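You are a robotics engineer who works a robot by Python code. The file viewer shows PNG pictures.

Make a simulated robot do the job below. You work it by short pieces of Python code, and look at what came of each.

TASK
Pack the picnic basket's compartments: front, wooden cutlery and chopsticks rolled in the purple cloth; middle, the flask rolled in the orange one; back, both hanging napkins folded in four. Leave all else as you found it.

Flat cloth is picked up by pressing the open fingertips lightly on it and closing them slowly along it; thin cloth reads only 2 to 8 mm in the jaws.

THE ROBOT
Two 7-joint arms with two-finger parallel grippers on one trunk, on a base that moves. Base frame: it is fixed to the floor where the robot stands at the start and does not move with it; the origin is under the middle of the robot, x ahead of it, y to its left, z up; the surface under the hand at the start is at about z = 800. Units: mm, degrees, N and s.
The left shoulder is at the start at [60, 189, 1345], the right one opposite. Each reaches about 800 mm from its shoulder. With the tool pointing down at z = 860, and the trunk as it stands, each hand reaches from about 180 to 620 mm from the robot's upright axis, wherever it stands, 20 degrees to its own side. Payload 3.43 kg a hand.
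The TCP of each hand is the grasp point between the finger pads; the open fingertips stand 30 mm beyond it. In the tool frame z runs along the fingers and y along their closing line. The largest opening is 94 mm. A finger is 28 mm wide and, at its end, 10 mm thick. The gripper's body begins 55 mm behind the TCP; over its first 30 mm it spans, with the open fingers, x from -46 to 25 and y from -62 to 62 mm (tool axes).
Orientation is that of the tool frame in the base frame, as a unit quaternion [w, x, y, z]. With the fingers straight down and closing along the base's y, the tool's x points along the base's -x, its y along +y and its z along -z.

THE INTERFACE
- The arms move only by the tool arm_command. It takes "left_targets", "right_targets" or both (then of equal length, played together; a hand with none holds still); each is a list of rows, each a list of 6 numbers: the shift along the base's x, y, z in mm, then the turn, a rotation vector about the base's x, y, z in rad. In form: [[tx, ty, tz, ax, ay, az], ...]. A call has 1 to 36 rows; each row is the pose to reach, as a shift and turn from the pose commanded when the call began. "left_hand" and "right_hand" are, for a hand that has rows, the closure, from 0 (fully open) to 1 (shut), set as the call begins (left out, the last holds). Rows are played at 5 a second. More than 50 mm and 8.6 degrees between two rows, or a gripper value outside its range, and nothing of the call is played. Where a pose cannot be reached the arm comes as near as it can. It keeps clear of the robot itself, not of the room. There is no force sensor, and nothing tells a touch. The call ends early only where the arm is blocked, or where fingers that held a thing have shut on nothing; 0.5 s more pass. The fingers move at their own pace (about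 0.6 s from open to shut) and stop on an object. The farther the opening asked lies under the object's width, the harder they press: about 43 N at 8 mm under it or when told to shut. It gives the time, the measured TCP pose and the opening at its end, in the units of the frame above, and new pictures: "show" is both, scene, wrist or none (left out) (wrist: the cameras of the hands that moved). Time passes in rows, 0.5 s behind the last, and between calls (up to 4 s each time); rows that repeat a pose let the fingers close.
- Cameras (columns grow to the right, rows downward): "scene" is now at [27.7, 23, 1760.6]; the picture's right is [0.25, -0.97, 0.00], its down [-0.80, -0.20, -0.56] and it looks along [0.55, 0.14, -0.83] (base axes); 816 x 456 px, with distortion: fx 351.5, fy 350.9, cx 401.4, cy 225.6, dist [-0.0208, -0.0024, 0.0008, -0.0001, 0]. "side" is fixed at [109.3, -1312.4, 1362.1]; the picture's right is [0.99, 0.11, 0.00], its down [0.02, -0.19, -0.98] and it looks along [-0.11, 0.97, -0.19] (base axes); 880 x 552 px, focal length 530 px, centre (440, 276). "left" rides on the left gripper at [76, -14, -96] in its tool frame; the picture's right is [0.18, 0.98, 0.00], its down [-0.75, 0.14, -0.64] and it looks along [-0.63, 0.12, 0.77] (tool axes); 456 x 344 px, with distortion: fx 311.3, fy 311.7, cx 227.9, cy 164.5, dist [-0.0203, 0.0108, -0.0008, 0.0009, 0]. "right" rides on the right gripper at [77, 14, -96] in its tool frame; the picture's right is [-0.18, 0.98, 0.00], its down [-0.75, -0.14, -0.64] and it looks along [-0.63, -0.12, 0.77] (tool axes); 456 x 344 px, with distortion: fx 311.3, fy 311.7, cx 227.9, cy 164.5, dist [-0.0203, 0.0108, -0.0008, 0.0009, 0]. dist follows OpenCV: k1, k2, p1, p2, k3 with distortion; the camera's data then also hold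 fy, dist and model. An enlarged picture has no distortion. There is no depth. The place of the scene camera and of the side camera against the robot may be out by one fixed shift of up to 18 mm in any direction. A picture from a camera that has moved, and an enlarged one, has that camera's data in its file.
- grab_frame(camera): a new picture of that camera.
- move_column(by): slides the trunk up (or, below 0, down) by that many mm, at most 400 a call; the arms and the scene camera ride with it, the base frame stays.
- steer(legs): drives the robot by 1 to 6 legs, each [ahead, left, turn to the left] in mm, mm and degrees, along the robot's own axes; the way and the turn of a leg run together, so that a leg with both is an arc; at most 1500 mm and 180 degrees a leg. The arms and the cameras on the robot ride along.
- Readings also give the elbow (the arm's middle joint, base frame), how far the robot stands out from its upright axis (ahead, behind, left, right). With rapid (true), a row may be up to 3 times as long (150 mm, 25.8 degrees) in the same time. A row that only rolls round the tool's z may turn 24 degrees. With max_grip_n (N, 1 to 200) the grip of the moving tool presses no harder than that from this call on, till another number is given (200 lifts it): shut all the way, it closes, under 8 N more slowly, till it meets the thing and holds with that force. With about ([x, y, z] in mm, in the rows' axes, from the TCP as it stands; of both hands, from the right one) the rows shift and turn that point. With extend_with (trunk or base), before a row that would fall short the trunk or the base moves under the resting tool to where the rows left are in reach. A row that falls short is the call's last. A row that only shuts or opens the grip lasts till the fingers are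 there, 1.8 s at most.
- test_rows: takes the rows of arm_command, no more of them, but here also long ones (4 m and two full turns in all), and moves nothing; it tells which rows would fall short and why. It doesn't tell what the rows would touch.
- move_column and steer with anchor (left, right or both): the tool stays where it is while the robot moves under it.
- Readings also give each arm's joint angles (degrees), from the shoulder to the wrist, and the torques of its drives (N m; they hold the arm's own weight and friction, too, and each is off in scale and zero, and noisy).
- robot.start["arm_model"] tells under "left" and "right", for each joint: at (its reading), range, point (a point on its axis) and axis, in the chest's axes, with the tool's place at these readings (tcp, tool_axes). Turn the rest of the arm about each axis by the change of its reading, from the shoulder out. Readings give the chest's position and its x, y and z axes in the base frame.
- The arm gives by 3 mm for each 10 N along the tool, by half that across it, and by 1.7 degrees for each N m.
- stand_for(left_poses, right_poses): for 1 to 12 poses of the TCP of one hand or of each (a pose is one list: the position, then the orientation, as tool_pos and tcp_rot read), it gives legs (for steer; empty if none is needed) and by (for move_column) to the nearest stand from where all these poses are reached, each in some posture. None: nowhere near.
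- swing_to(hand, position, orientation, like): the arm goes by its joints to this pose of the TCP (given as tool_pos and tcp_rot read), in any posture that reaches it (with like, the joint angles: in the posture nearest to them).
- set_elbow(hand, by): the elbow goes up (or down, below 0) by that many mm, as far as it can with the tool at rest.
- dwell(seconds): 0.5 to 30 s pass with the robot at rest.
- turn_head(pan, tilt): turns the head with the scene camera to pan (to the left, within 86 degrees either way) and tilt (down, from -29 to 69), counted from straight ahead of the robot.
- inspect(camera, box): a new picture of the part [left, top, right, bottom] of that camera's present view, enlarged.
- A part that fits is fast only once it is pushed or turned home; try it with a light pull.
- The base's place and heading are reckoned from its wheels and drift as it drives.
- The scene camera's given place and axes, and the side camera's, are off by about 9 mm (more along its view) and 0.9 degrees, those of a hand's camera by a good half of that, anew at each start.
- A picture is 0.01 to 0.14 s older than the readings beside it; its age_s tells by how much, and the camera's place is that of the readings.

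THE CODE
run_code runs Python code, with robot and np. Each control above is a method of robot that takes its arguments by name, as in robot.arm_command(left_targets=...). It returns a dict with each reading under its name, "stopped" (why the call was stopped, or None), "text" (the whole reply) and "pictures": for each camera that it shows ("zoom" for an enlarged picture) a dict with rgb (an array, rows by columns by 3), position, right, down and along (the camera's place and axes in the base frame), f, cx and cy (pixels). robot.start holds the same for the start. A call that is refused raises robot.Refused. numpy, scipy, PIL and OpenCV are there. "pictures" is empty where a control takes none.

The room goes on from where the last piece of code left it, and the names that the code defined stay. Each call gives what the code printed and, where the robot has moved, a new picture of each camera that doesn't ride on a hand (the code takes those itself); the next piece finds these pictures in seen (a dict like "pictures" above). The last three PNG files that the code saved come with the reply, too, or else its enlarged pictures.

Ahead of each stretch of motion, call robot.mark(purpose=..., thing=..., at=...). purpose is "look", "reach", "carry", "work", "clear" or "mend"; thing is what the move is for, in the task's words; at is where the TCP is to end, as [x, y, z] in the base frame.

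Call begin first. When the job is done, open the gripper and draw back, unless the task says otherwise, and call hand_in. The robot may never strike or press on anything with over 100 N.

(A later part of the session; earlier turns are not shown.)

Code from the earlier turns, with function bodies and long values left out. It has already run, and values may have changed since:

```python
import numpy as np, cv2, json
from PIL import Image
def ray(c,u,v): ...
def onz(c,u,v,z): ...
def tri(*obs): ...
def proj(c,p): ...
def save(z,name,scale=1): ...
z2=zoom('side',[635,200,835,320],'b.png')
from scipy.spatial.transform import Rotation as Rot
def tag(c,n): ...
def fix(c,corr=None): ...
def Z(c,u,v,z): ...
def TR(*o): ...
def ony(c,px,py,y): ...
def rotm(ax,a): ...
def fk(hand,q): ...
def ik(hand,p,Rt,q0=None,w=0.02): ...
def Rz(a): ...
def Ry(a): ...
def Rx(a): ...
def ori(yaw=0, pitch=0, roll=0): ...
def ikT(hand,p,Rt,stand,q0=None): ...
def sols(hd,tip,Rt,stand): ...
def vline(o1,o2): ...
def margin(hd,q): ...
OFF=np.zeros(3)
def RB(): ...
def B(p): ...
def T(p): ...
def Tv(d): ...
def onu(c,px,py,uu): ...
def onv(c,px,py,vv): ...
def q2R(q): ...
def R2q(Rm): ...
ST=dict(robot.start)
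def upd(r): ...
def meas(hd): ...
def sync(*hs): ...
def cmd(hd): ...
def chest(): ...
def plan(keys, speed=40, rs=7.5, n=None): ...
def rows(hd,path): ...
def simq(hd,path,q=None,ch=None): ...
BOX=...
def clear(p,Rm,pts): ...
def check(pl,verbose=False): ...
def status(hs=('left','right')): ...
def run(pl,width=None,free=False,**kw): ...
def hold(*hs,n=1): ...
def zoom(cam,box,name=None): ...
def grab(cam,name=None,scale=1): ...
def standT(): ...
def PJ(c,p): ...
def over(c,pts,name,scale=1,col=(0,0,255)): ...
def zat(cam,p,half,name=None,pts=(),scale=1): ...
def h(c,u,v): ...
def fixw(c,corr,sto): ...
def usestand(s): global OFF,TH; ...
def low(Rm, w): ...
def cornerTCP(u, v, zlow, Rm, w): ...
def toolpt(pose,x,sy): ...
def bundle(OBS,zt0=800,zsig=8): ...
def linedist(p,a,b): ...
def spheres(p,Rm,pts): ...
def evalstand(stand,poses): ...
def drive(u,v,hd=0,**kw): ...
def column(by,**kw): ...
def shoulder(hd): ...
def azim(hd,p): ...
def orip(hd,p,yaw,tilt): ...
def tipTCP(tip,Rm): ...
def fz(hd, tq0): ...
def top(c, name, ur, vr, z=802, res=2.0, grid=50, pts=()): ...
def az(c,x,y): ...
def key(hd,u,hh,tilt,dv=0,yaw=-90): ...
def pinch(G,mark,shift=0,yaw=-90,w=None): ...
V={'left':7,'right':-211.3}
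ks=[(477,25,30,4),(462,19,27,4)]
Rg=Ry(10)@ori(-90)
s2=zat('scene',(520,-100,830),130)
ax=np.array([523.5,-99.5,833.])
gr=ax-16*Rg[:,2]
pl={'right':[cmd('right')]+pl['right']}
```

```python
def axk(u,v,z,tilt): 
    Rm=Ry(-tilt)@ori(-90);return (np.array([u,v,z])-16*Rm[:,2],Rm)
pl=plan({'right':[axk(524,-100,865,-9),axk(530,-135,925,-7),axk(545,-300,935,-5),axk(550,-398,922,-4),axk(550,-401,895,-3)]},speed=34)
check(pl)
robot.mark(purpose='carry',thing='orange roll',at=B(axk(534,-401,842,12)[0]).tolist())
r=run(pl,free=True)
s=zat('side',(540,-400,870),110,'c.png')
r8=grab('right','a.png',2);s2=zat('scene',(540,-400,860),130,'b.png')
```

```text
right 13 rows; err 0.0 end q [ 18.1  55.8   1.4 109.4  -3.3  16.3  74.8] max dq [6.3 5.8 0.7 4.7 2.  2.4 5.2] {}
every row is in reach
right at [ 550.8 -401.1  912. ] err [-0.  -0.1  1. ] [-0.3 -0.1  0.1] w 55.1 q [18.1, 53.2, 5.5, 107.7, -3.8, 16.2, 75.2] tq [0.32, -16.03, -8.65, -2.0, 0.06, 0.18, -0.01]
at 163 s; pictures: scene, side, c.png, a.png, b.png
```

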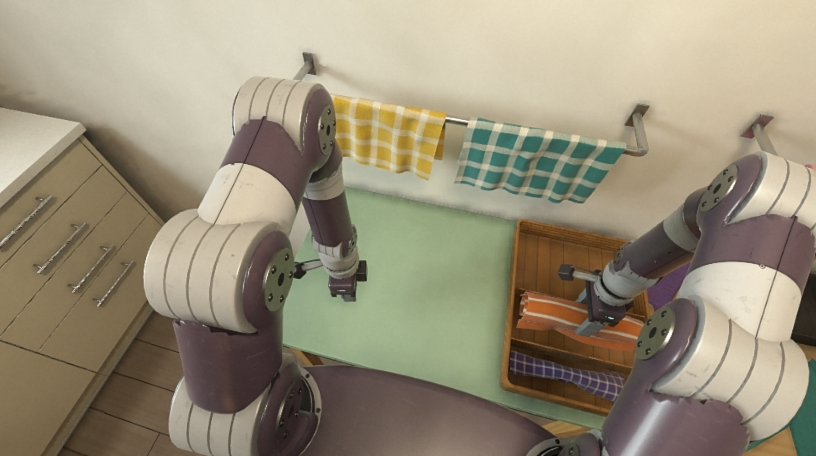

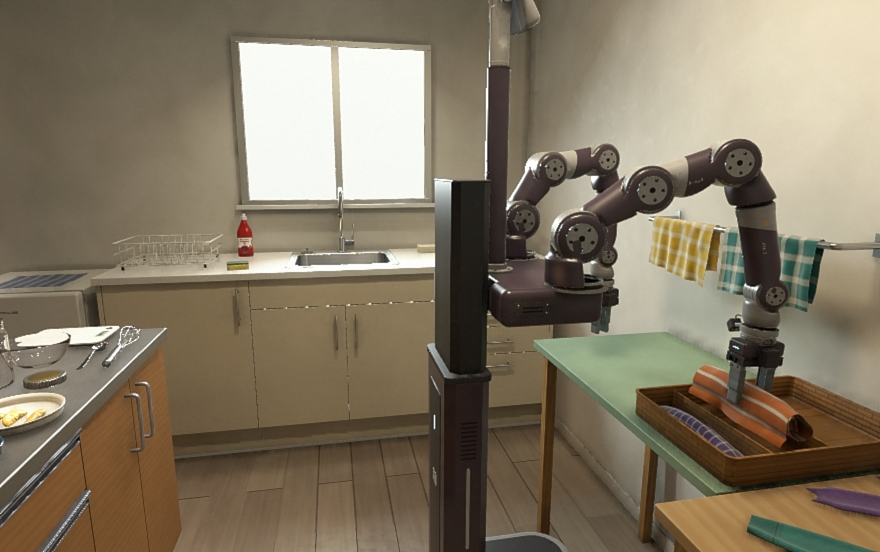

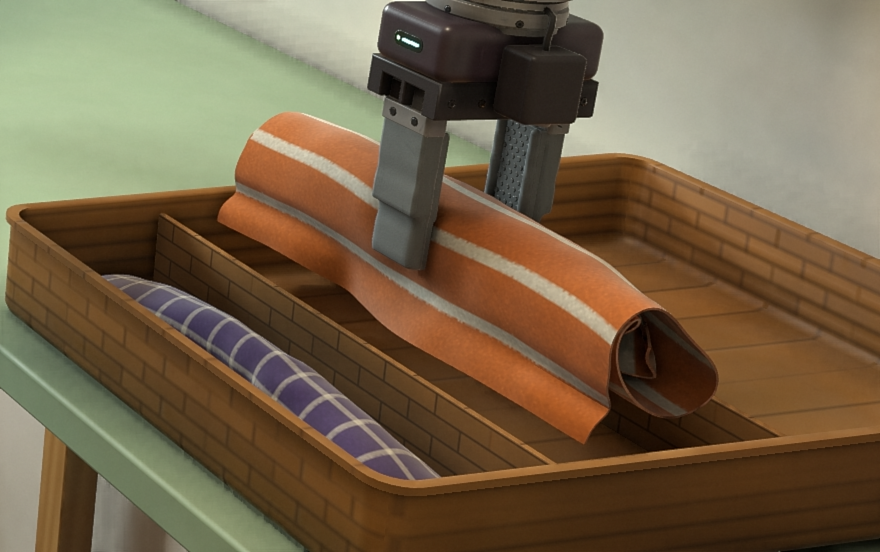

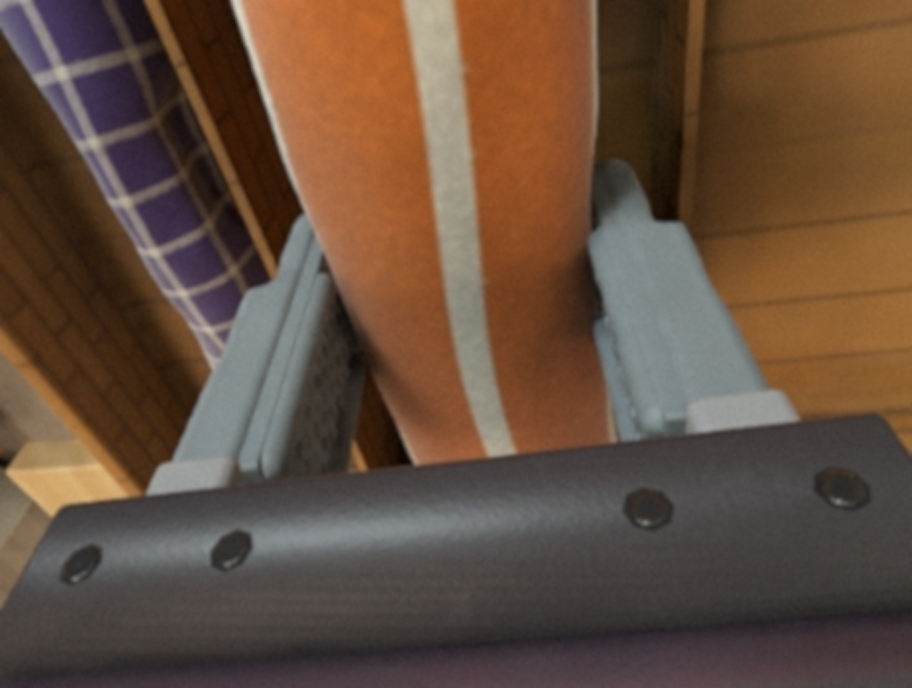

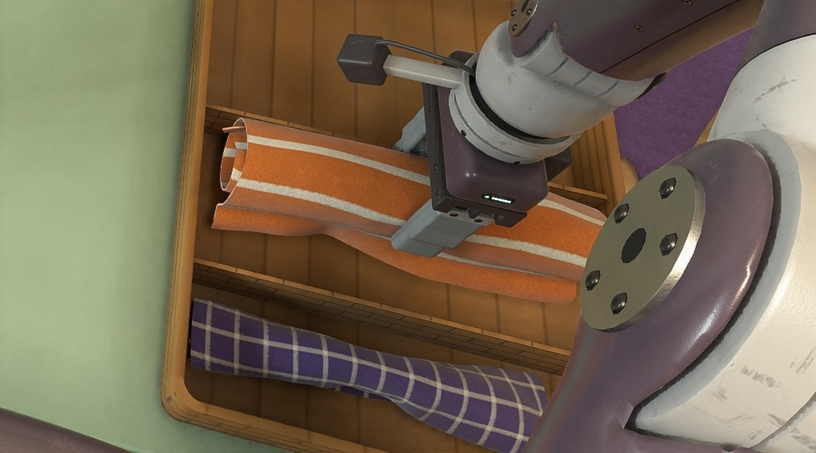

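```python
TQ={'right':ST['right_joint torques']}
pl=plan({'right':[axk(554,-402,880,12),axk(554,-402,864,20),axk(546,-402,851,20),axk(538,-402,843,19)]},speed=8,rs=6)
check(pl)
r=run(pl);print(fz('right',TQ['right']))
s=zat('side',(540,-400,850),110,'c.png')
r8=grab('right','a.png',2);s2=zat('scene',(540,-400,860),130,'b.png')
```

```text
right 9 rows; err 0.0 end q [ 24.1  12.3  95.   54.9  87.7   7.7 -20.9] max dq [ 1.3 18.  34.  21.9 22.8  5.3 23.8] {'basket': 29}
every row is in reach
right at [ 532.3 -401.9  858.4] err [-0.5  0.1  0.3] [ 0.2  0.1 -0. ] w 55.1 q [24.4, 10.5, 96.2, 54.6, 80.5, 8.1, -13.8] tq [-0.09, -10.88, -9.44, -3.32, 0.15, 0.1, 0.02]
[14.2 -2.4]
at 165 s; pictures: scene, side, c.png, a.png, b.png
```

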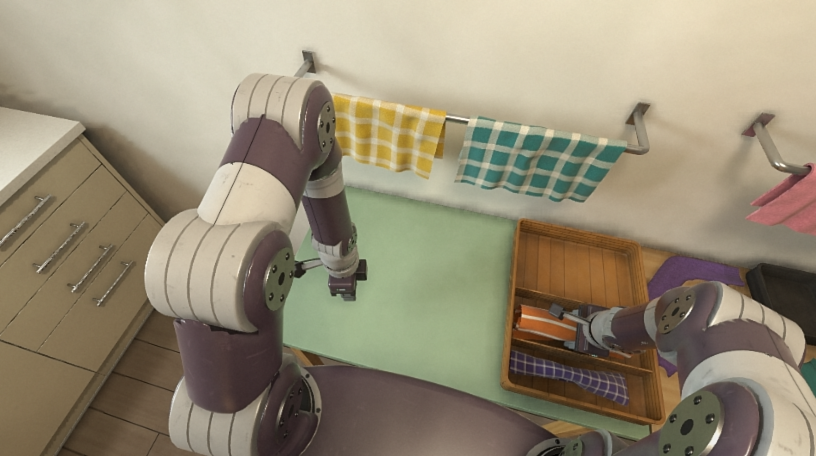

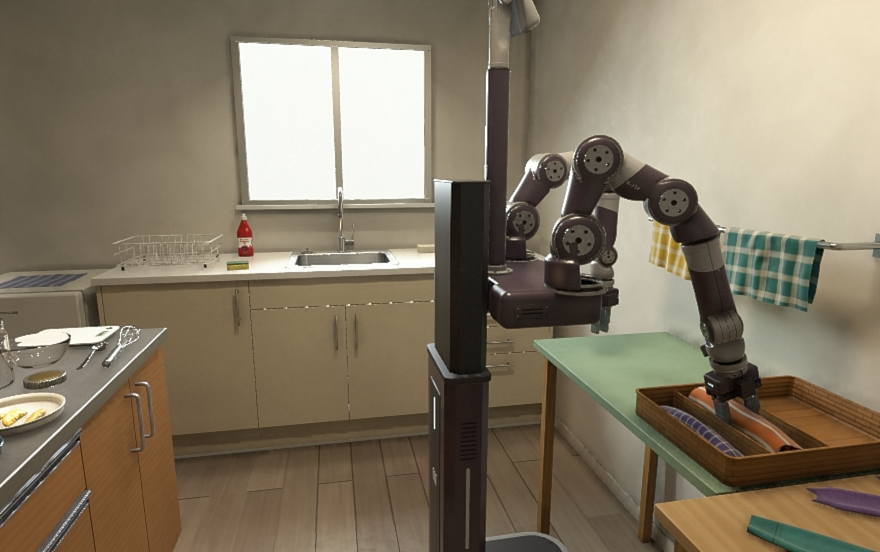

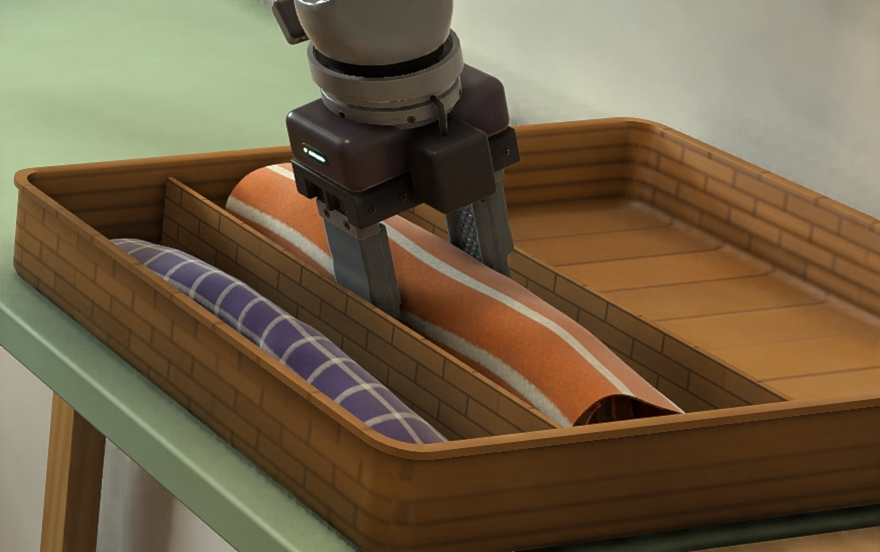

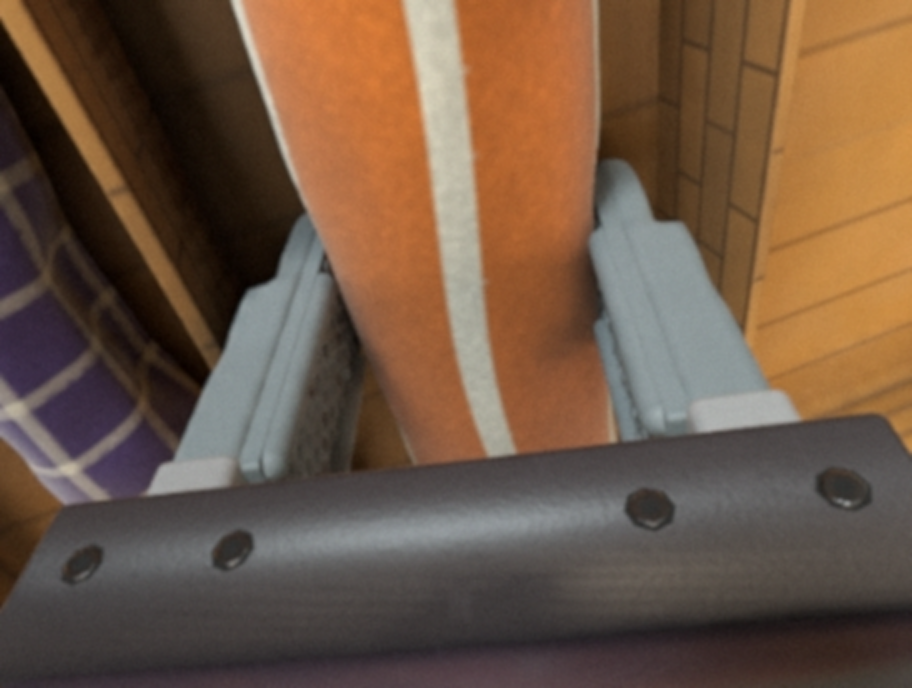

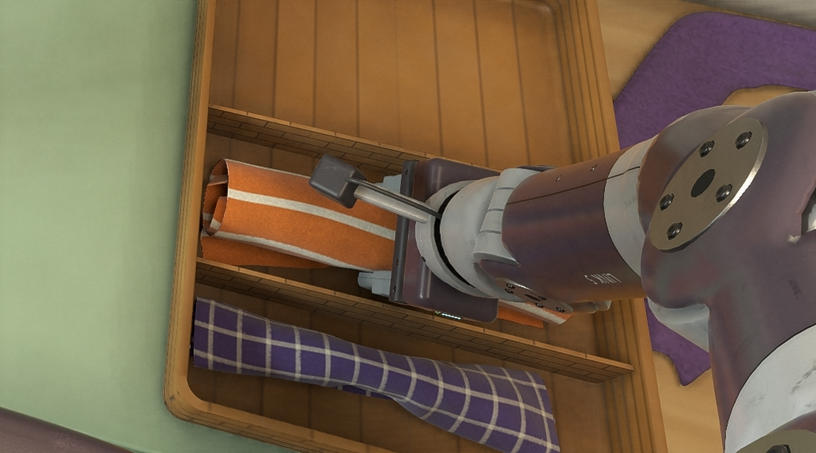

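```python
TQ={'right':ST['right_joint torques']}
r=run({'right':[axk(537,-402,840,19)]});print(fz('right',TQ['right']))
e=(meas('right')[0]-cmd('right')[0])[2]
s=zat('side',(540,-400,850),110,'c.png')
```

```text
right at [ 532.3 -401.6  855.5] err [0.5 0.4 0.4] [ 0.1  0.  -0. ] w 55.1 q [24.3, 11.4, 96.0, 54.2, 83.3, 8.0, -16.6] tq [0.07, -10.79, -8.52, -2.87, 0.14, 0.2, 0.01]
[0.2 2.8]
at 166 s; pictures: scene, side, c.png
```

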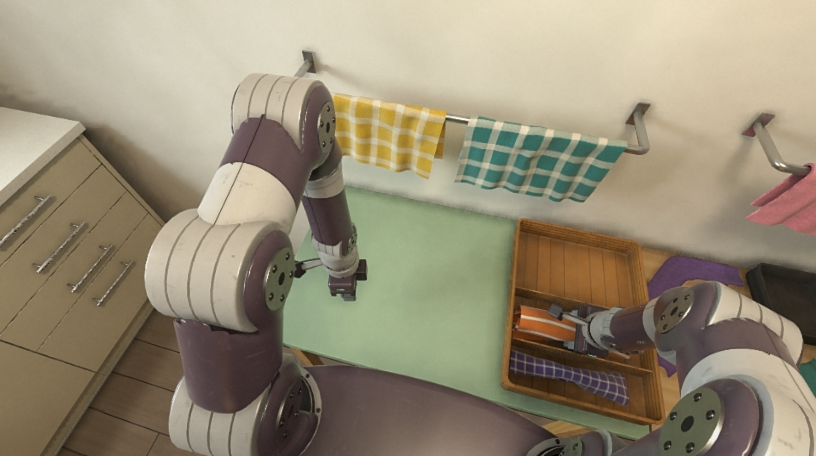

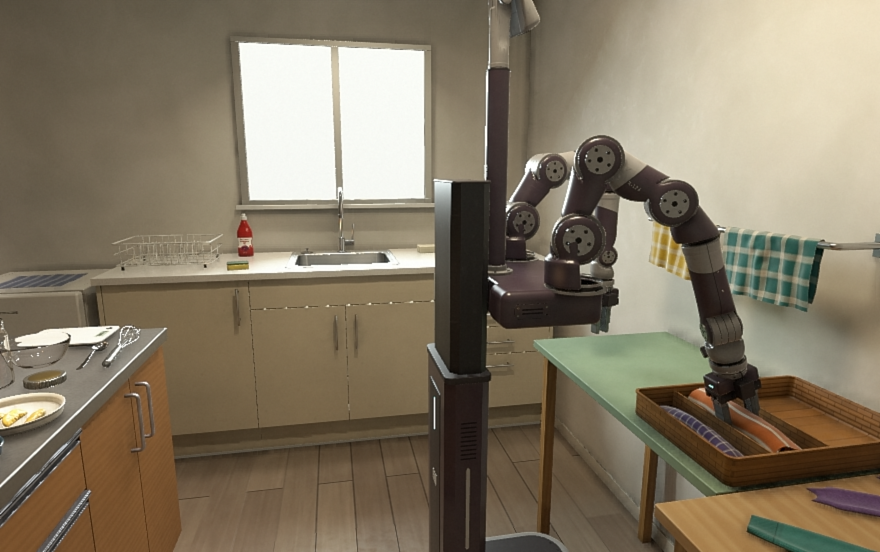

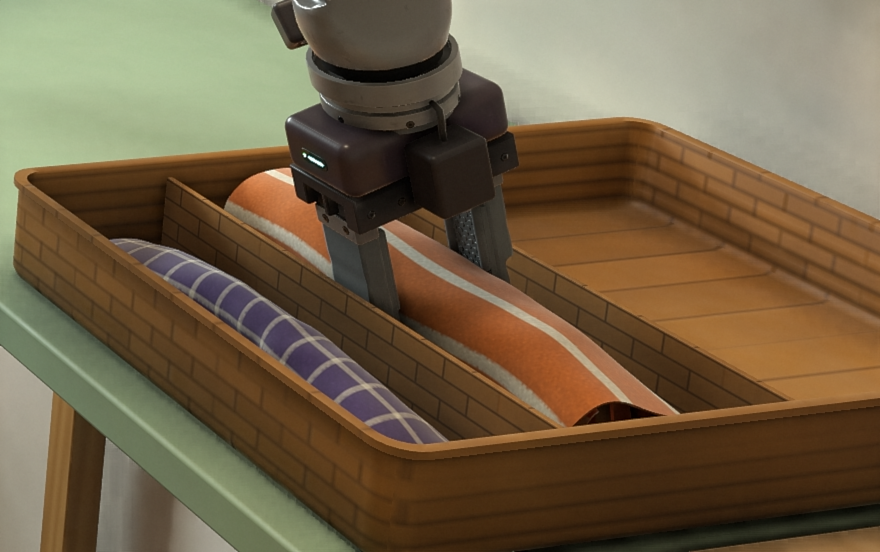

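```python
r=run({'right':[axk(537,-402,837,18.5)]});print(fz('right',TQ['right']))
k=axk(538,-402,838,15)
pl=plan({'right':[(k[0]-25*k[1][:,2],k[1]),(k[0]-62*k[1][:,2],k[1]),((520,-350,950),orip('right',(520,-350),-90,12))]},speed=22)
pl={'right':[axk(538,-402,838,17),k]+pl['right']}
check(pl,True)
robot.mark(purpose='clear',thing='orange roll',at=B(pl['right'][-1][0]).tolist())
r=run(pl,width={'right':68},free=True)
s=zat('side',(540,-400,850),110,'c.png')
r8=grab('right','a.png',2);s2=zat('scene',(540,-400,860),130,'b.png')
```

```text
right at [ 532.4 -401.5  854.3] err [0.4 0.5 2.1] [-0.  0.  0.] w 55.1 q [24.2, 12.7, 94.3, 55.2, 84.7, 7.6, -18.0] tq [0.54, -7.75, -6.26, -1.92, -0.07, -0.19, 0.1]
[8.6 9.7]
right 9 rows; err 0.0 end q [ 11.8  12.6  53.9 101.5  83.   -0.   -5.1] max dq [ 4.6  6.4  9.5 11.3  2.4  2.2  2.7] {'basket': 26}
    [ 533.3 -402.   853.3] [ 23.5  16.3  88.8  58.5  83.6   6.8 -16.4] 0.0
    [ 533.9 -402.   853.5] [ 23.   20.1  81.5  63.6  82.    5.9 -14.5] 0.0
    [ 530.  -402.   864.1] [ 23.7  13.8  87.6  62.3  83.2   6.8 -16.2] 0.0
    [ 525.1 -402.   886. ] [ 23.6  13.5  78.1  73.6  80.8   6.1 -13.9] 0.0
    [ 518.4 -402.   907.9] [ 24.1   9.7  74.8  80.6  79.6   6.2 -13.3] 0.0
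    [ 517.8 -398.2  924.2] [ 22.9  10.   68.2  87.5  78.8   5.1 -11.4] 0.0
    [ 518.3 -381.5  938.1] [18.9 10.6 61.6 94.3 79.8  2.9 -8.7] 0.0
    [ 519.2 -361.4  946.7] [14.4 11.7 56.6 99.3 81.8  1.  -6.3] 0.0
    [ 520. -350.  950.] [ 11.8  12.6  53.9 101.5  83.   -0.   -5.1] 0.0
every row is in reach
right at [ 519.2 -349.3  950.4] err [-0.8  0.7  0.4] [ 0.3 -0.1  0.1] w 68.0 q [12.0, 11.8, 54.5, 101.6, 80.1, 0.3, -2.4] tq [-0.01, -9.28, -8.15, -2.23, -0.03, -0.07, 0.06]
at 169 s; pictures: scene, side, c.png, a.png, b.png
```

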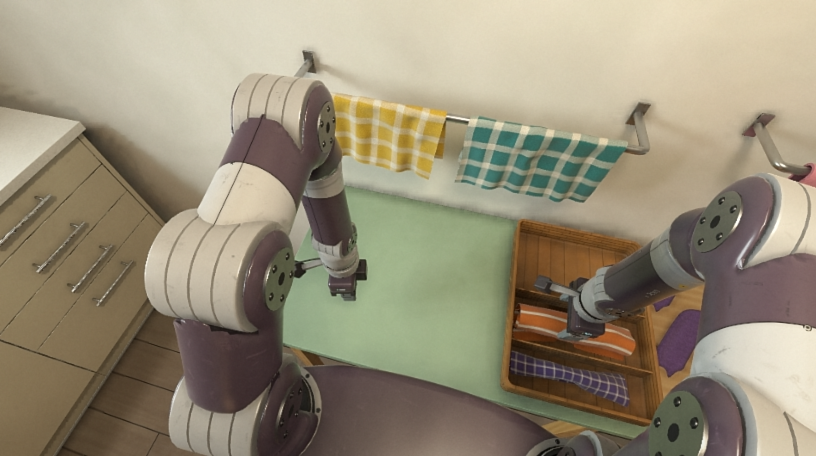

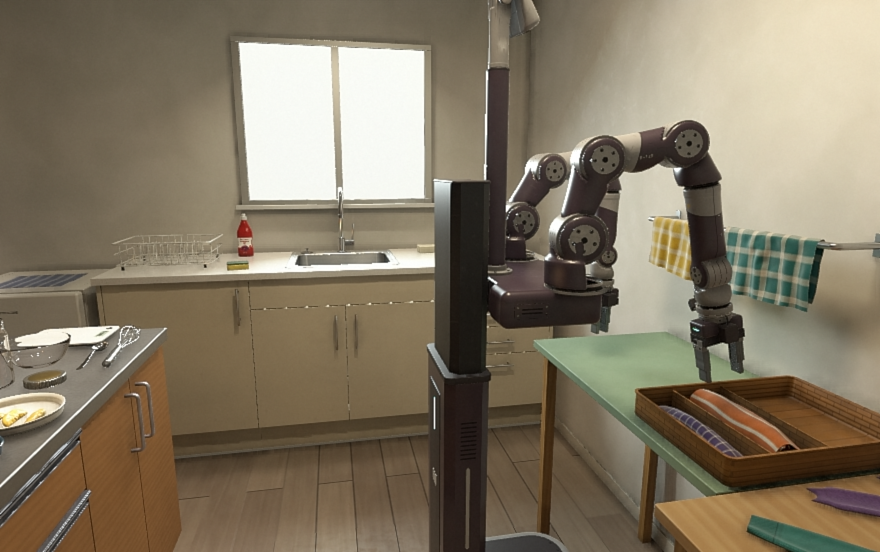

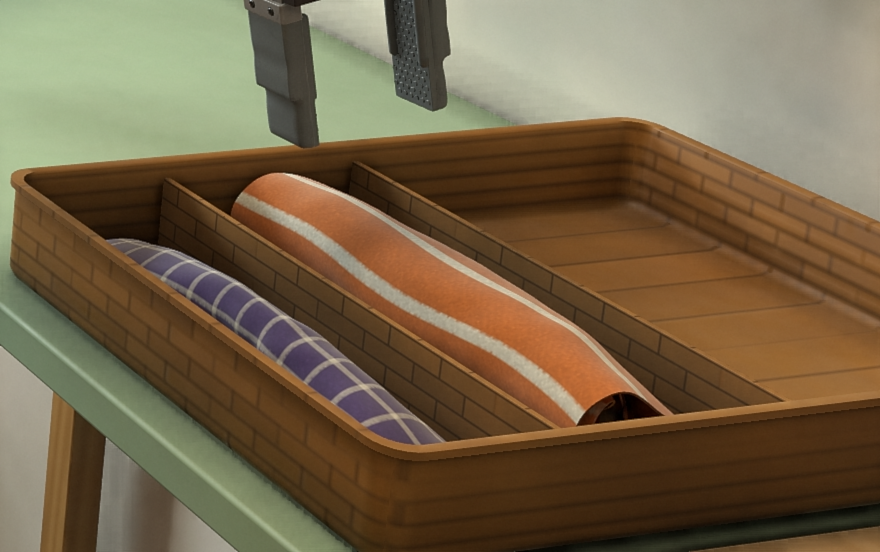

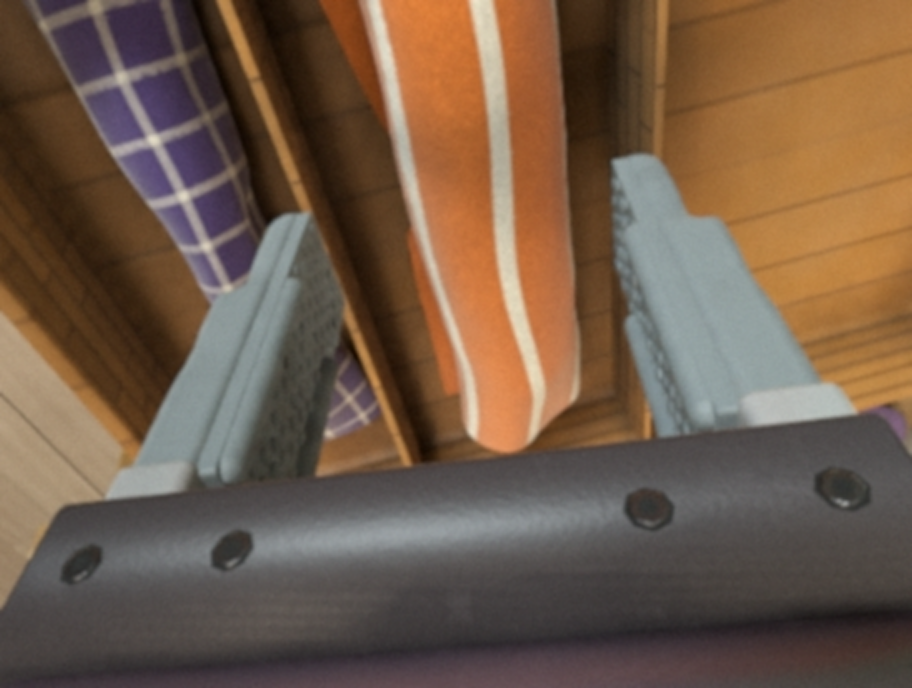

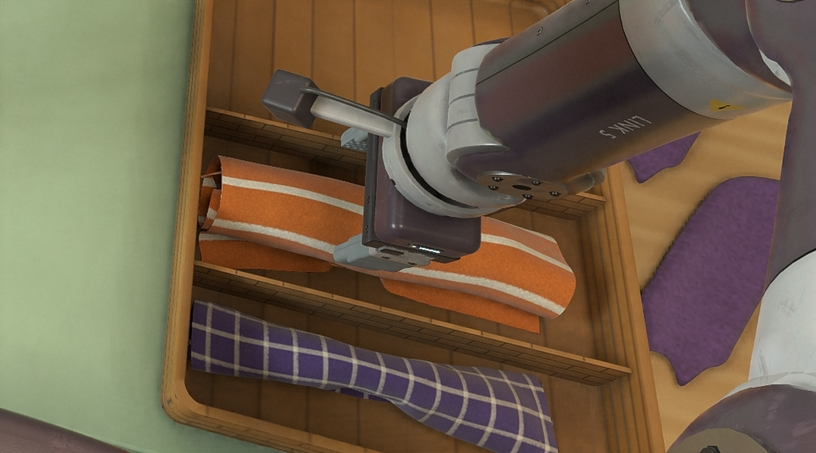

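```python
ny=zoom('scene',[295,80,455,190],'a.png')
nt=zoom('scene',[445,105,635,212],'b.png')
ns=zoom('side',[700,215,835,320],'c.png')
```

```text
at 169 s; pictures: a.png, b.png, c.png
```

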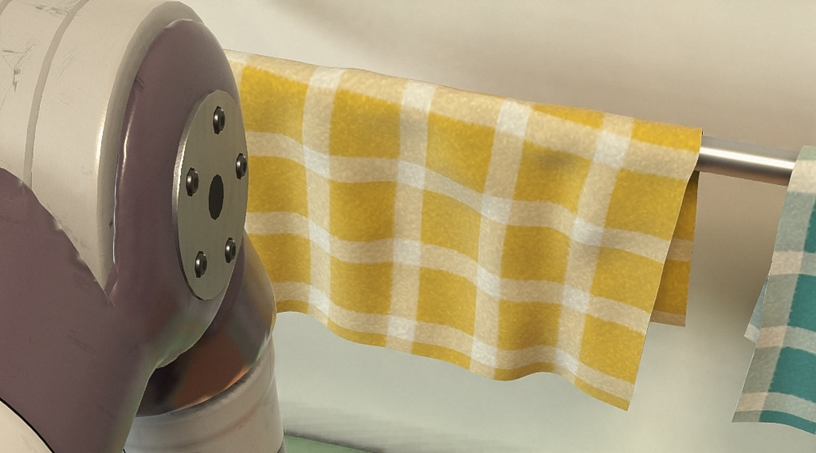

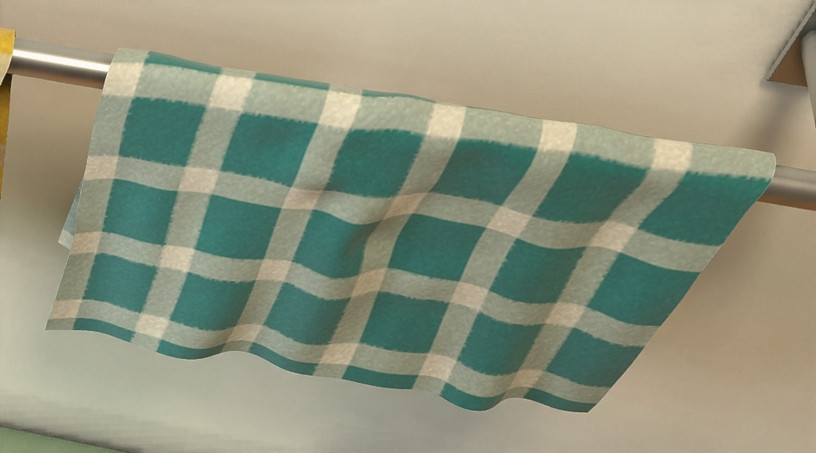

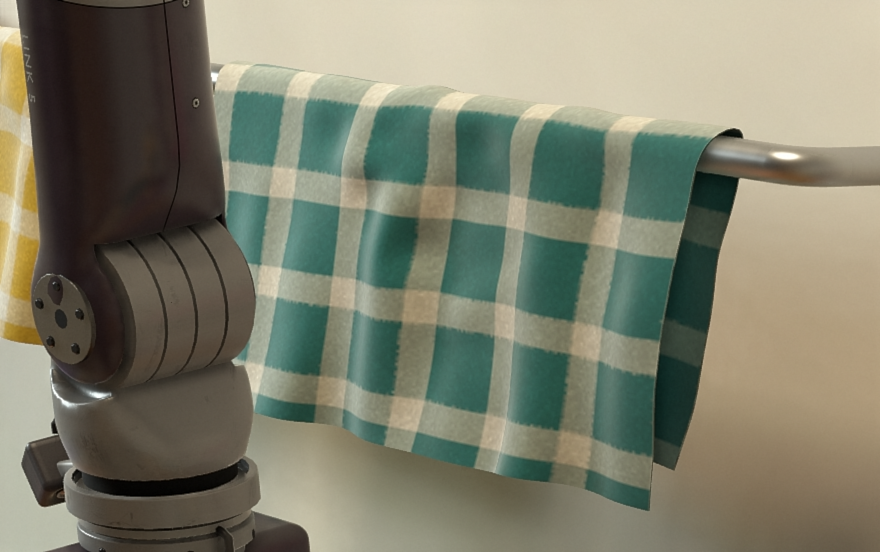

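```python
for n,o in {'teal FR':[(nt,588,412),(ns,650,511)],'teal topR front':[(nt,772,180),(ns,700,150)],'teal FL':[(nt,46,330),(z2,361,405)],
  't s1':[(nt,523,381),(ns,573,451)],'t s2':[(nt,562,313),(ns,586,340)],'t s3':[(nt,613,236),(ns,607,226)],'t s4':[(nt,673,155),(ns,627,124)],
  't s1b':[(nt,150,328),(z2,424,394)],'t s2b':[(nt,176,258),(z2,438,313)],'t s3b':[(nt,196,180),(z2,452,230)],'t s4b':[(nt,232,92),(z2,466,150)],
  'yel FR':[(ny,627,410),(z2,299,397)],'yel BR':[(ny,686,326),(z2,360,326)],'yel topR':[(ny,701,131),(z2,361,122)],'rail':[(ny,750,157),(z2,376,142)]}.items(): print(n,*TR(*o))
for vv in(-335,-342,-350): print(onv(ns,674,470,vv),onv(ns,735,128,vv),onv(ns,743,137,vv))
print('teal BL',onu(nt,58,241,742),onu(nt,71,249,742))
def front(c,name,vr,zr,u=722,res=2.5,grid=20):
    zs_=np.arange(zr[1],zr[0],-1/res);vs=np.arange(vr[1],vr[0],-1/res)
    Zz,Vv=np.meshgrid(zs_,vs,indexing='ij');Pt=np.stack([np.full_like(Zz,u),Vv,Zz],-1)@RB().T+OFF
    cc=fix(c);q=Pt-cc['position'];zz=q@cc['along'];x=q@cc['right']/zz;y=q@cc['down']/zz
    if 'dist' in cc:
        k1,k2,p1,p2,k3=cc['dist'];r2=x*x+y*y;k=1+k1*r2+k2*r2*r2;x,y=x*k,y*k
    im=cv2.remap(c['rgb'],(cc['cx']+cc['f']*x).astype('f4'),(cc['cy']+cc['f']*y).astype('f4'),cv2.INTER_CUBIC)
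    for g in range(int(np.ceil(zr[0]/grid)*grid),int(zr[1]),grid):
        yy=int((zr[1]-g)*res);im[min(yy,im.shape[0]-1),::4]=(255,0,0);cv2.putText(im,str(g),(2,yy-2),0,.45,(255,0,0),1)
    for g in range(int(np.ceil(vr[0]/grid)*grid),int(vr[1]),grid):
        xx=int((vr[1]-g)*res);im[::4,min(xx,im.shape[1]-1)]=(255,0,0);cv2.putText(im,str(g),(xx+2,12),0,.4,(255,0,0),1)
    if name: Image.fromarray(im).save(name)
    return im
front(nt,'a.png',(-380,-40),(1020,1240));front(z2,'b.png',(-40,300),(1020,1240));
```

```text
teal FR [ 731.5 -341.1 1047.7] [1.1, 1.1]
teal topR front [ 726.9 -346.7 1204.5] [1.6, 1.6]
teal FL [ 724.4  -66.5 1039.2] [1.1, 1.1]
t s1 [ 728.1 -302.9 1064.5] [1.3, 1.3]
t s2 [ 728.3 -301.8 1113.6] [1.3, 1.3]
t s3 [ 729.  -303.5 1163.5] [1.6, 1.6]
t s4 [ 729.5 -307.1 1208.8] [0.2, 0.2]
t s1b [ 722.7 -118.8 1057.6] [1.2, 1.2]
t s2b [ 723.9 -121.7 1107.3] [0.8, 0.8]
t s3b [ 726.7 -121.3 1156. ] [1.7, 1.7]
t s4b [ 727.9 -125.3 1204.6] [0.0, 0.0]
yel FR [ 726.3   -8.4 1031.3] [1.5, 1.5]
yel BR [ 746.3  -32.3 1081.7] [1.1, 1.1]
yel topR [ 736.4  -27.1 1210.5] [0.5, 0.5]
rail [ 731.4  -50.2 1202.2] [1.7, 1.7]
[ 748.5 -335.  1063.9] [ 754.3 -335.  1210.2] [ 758.9 -335.  1206.3]
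[ 740.8 -342.  1066.1] [ 746.5 -342.  1211.3] [ 751.2 -342.  1207.4]
[ 732.  -350.  1068.6] [ 737.6 -350.  1212.5] [ 742.2 -350.  1208.7]
teal BL [ 742.   -63.1 1085.9] [ 742.   -70.4 1082. ]
at 169 s; pictures: a.png, b.png
```

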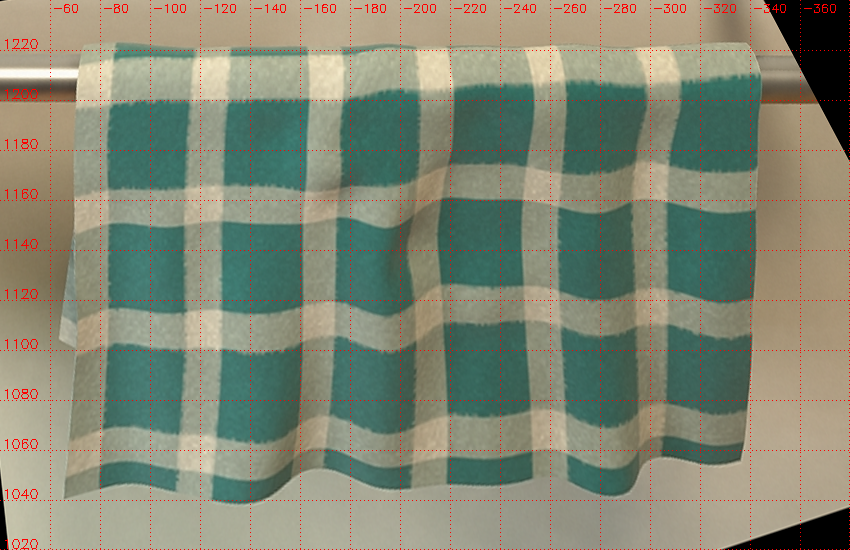

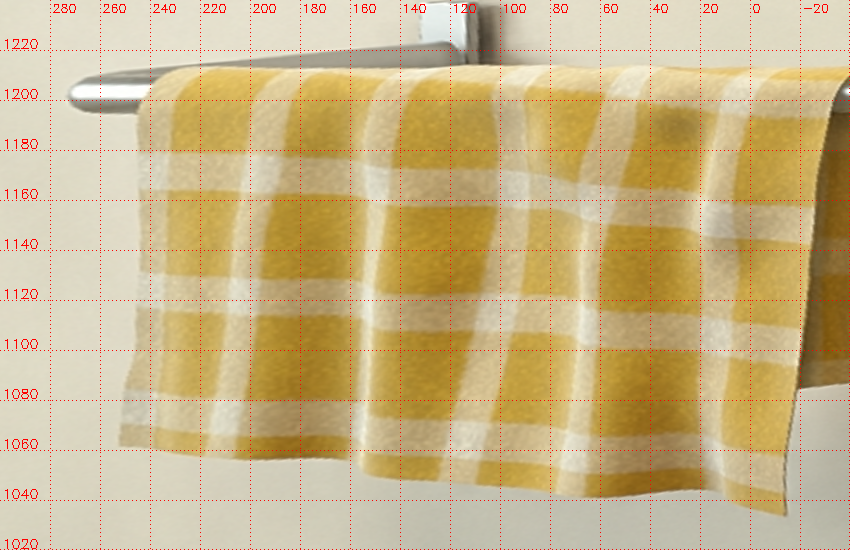

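```python
def armsph(p,Rm,pts):
    S=spheres(p,Rm,pts)+[(p+Rm@np.array([0,y,z],float),15) for y in(-14,14) for z in(-35,-10,15)]
    for i,(r0,r1) in ((1,(58,55)),(2,(55,54))):
        S+=[(pts[i]+(pts[i+1]-pts[i])*a,r0+(r1-r0)*a) for a in(0,.33,.66,1)]
    return S
def inter(SL,SR):
    A=np.array([s[0] for s in SL]);Bb=np.array([s[0] for s in SR]);ra=np.array([s[1] for s in SL]);rb=np.array([s[1] for s in SR])
    D=np.linalg.norm(A[:,None]-Bb[None],axis=2)-ra[:,None]-rb[None];i,j=np.unravel_index(D.argmin(),D.shape);return D.min(),i,j
def pair(stand,PL,PR,q0=None,show=''):
    S={};txt=show
    for hd,(p,Rm) in (('left',PL),('right',PR)):
        best=None
        for j5,j6 in((0,20),(0,-20),(70,20),(-70,20)):
            for j7 in(-90,0,90):
                q,e=ikT(hd,p,Rm,stand,[0,55,20,95,j5,j6,j7]);sc=e*10+abs(q[4])*.1+abs(q[2]-20)*.1
                if best is None or sc<best[0]: best=(sc,q,e)
        _,q,e=best;pts=fk(hd,q)[2]+stand;S[hd]=armsph(np.array(p,float),Rm,pts);txt+=f' {hd[0]} {q.round(0)} e{e:.0f}'
    d,i,j=inter(S['left'],S['right']);print(txt,'gap',int(d),i,j)
def lean(vec,ang):
    # tilt so that the wrist moves toward the horizontal direction vec
    vec=np.array([vec[0],vec[1],0.]);vec/=np.linalg.norm(vec);return Rot.from_rotvec(np.cross([0,0,1],vec)*np.radians(ang)).as_matrix()
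st=np.array([139,-90,1215.])
for psi in (45,60,-45,-60):
    a=np.radians(psi);d1=np.array([np.sin(a),np.cos(a),0]);n=np.array([-np.cos(a),np.sin(a),0])  # n: drag direction (toward robot)
    c=np.array([560,-40,0.]);print('psi',psi)
    for nm,cc,z,t in(('A start',c-80*n,960,15),('A end',c+80*n,812,35)):
        Rm=lean(n,t)@ori(-90-psi)
        pair(st,(tipTCP(cc+123*d1+[0,0,z],Rm),Rm),(tipTCP(cc-123*d1+[0,0,z],Rm),Rm),show=nm)
    d2=n if n[1]>0 else -n;yw=np.degrees(np.arctan2(d2[1],d2[0]))
    for tl,tr in((15,15),(25,8) if d2[0]<0 else (8,25)):
        RL=lean(d2,tl)@ori(yw-180);RR=lean(-d2,tr)@ori(yw)
        pair(st,(tipTCP(c+58*d2+[0,0,803],RL),RL),(tipTCP(c-58*d2+[0,0,803],RR),RR),show=f'B {tl} {tr}')
```

```text
psi 45
A start l [  -8.   45.   16.   79.   19.   29. -143.] e0 r [ -26.   29.   18.  118.  -55.   17. -147.] e0 gap 96 2 5
A end l [ 19.  62.  21. 102. -58. -37. -97.] e0 r [-68.  60.  24.  97. -69.  35. -88.] e0 gap 22 25 30
B 15 15 l [-11.  58.  19. 113. -21. -24. -14.] e0 r [ -19.   70.   15.   66.   22.   38. -134.] e0 gap 79 2 2
B 25 8 l [ -6.  58.  25. 114. -25. -39. -16.] e0 r [ -22.   67.   16.   70.   15.   31. -125.] e0 gap 85 2 2
psi 60
A start l [ -11.   49.   13.   74.   20.   35. -155.] e0 r [ -31.   27.   19.  120.  -47.   21. -133.] e0 gap 96 2 5
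A end l [ 17.  64.  20.  88. -89. -34. -75.] e0 r [ -68.   66.   18.   85.  -42.   43. -103.] e0 gap 13 25 30
B 15 15 l [ -7.  57.  20. 108. -40. -19. -13.] e0 r [ -18.   65.   19.   73.   31.   30. -130.] e0 gap 79 2 2
B 25 8 l [ -0.  58.  24. 108. -45. -31. -17.] e0 r [ -22.   62.   22.   74.   19.   25. -116.] e0 gap 85 2 2
psi -45
A start l [ -7.  16.  35. 114. -66.  13.  27.] e0 r [-20.  52.  10.  75.  13.  30.  55.] e0 gap 96 2 5
A end l [-59.  62.  22. 116.  73. -35. -53.] e0 r [ -0.  63.  18. 107. -38. -41.  81.] e0 gap 12 30 26
B 15 15 l [  -7.   66.   19.   71.   21.   36. -146.] e0 r [-29.  57.  20. 105. -14. -17.  -2.] e0 gap 79 2 2
B 8 25 l [ -10.   62.   21.   76.   15.   27. -139.] e0 r [-27.  57.  25. 108. -13. -35.  -5.] e0 gap 85 2 2
psi -60
A start l [-13.  17.  31. 121. -68.  15.  49.] e0 r [-22.  57.   7.  68.  15.  37.  41.] e0 gap 96 2 5
A end l [-61.  58.  27. 101. -68.  32. 100.] e0 r [  1.  62.  22.  91. -68. -33.  99.] e0 gap 14 30 26
B 15 15 l [  -5.   61.   23.   77.   29.   29. -142.] e0 r [-24.  58.  19. 103. -36. -15.  -0.] e0 gap 79 2 2
B 8 25 l [  -8.   61.   19.   83.   21.   21. -132.] e0 r [-20.  62.  17. 109. -32. -31.  -9.] e0 gap 85 2 2
at 169 s; pictures: none, as the robot has not moved
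```

```python
import inspect as _i
print(BOX)
status()
c=grab('scene','s.png',2)
c2=grab('side','side.png',2)
```

```text
{'yellow': ((718, -31, 1033), (750, 266, 1212)), 'teal': ((716, -350, 1038), (750, -60, 1212)), 'rail': ((722, -420, 1193), (850, 308, 1212)), 'wall': ((848, -2000.0, 0), (2000.0, 2000.0, 3000.0)), 'flask': ((741, -239, 800), (795, -184, 958)), 'basket': ((374, -561, 800), (814, -245, 859)), 'table': ((350, -556, 700), (846, 308, 797))}
left at [479.4 110.3 905.9] err [ 0.1 -0.7  0.4] [0. 0. 0.] w 24.3 q [3.2, 32.9, 34.9, 113.2, -8.6, -1.0, -69.5] tq [-0.14, -8.38, -5.13, -0.76, 0.02, -0.03, -0.04]
right at [ 519.2 -349.3  950.4] err [0. 0. 0.] [0. 0. 0.] w 68.0 q [12.0, 11.8, 54.5, 101.6, 80.1, 0.3, -2.4] tq [-0.01, -9.28, -8.15, -2.23, -0.03, -0.07, 0.06]
at 169 s; pictures: s.png, side.png
```

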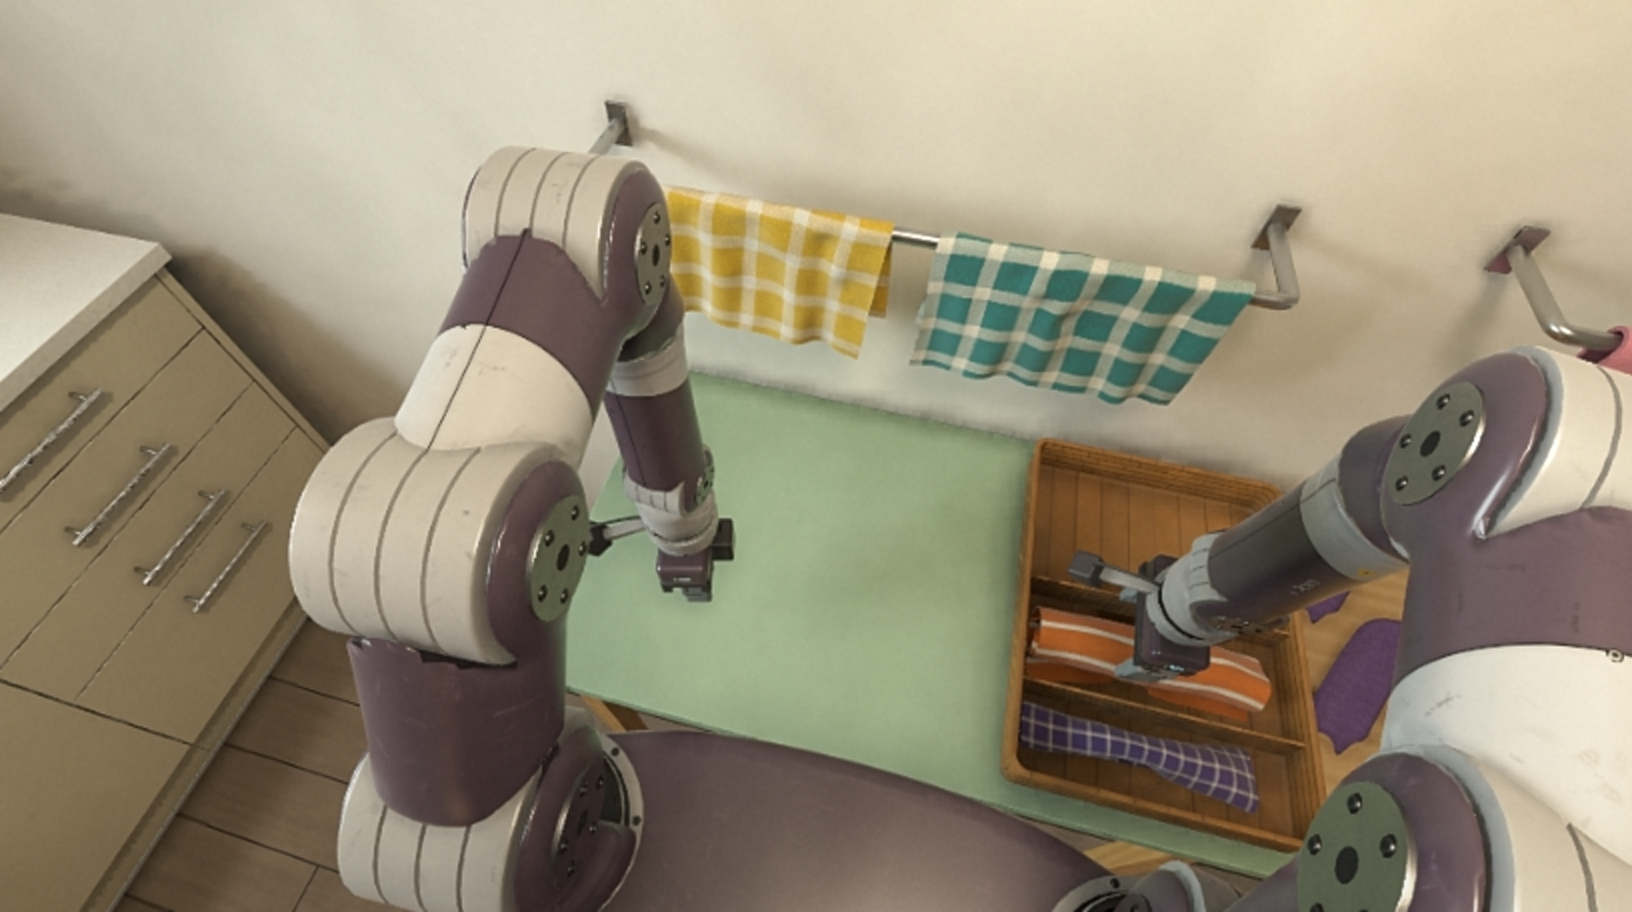

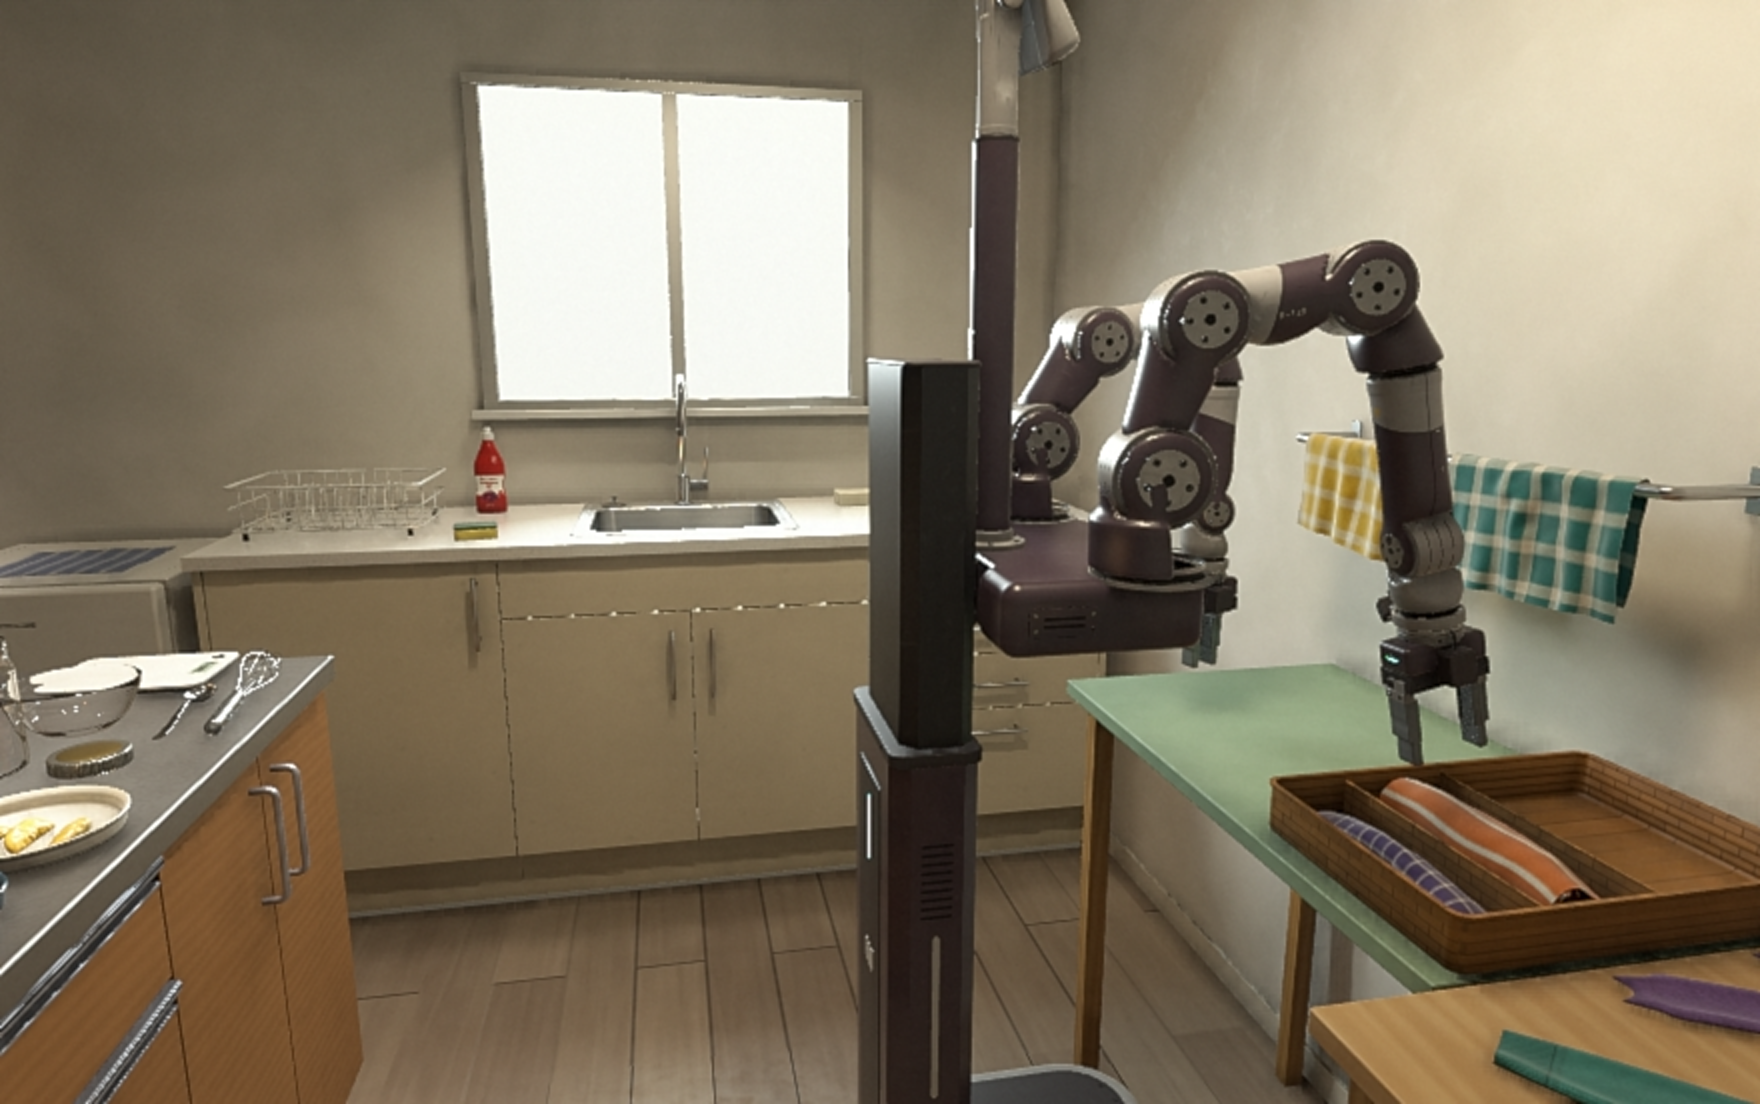

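```python
for j in robot.start['arm_model']['left'].items(): print(j)
BOX.pop('flask')
```

```text
('at', [19.83, 13.49, -6.73, 118.9, 0.26, 54.72, -19.84])
('range', [[-129.0, 129.0], [-18.0, 155.0], [-26.0, 95.0], [2.0, 147.0], [-164.0, 164.0], [-115.0, 55.0], [-172.0, 172.0]])
('point', [[58.8, 188.1, -99.4], [58.7, 188.0, 0.6], [93.4, 200.5, 155.0], [143.3, 218.4, 308.6], [228.4, 249.2, 286.4], [369.1, 299.9, 179.4], [368.9, 299.6, 109.4]])
('axis', [[-0.0009, -0.0006, 1.0], [-0.3392, 0.9407, 0.0002], [-0.3392, 0.9407, 0.0002], [-0.3392, 0.9407, 0.0002], [-0.7649, -0.276, 0.582], [-0.3417, 0.9398, -0.0035], [0.0039, 0.0052, 1.0]])
('slides', [False, False, False, False, False, False, False])
('tcp', [368.3, 298.9, -25.6])
('tool_axes', [[-1.0, -0.0024, 0.0039], [-0.0024, 1.0, -0.0052], [-0.0039, -0.0052, -1.0]])
at 169 s; pictures: none, as the robot has not moved
```

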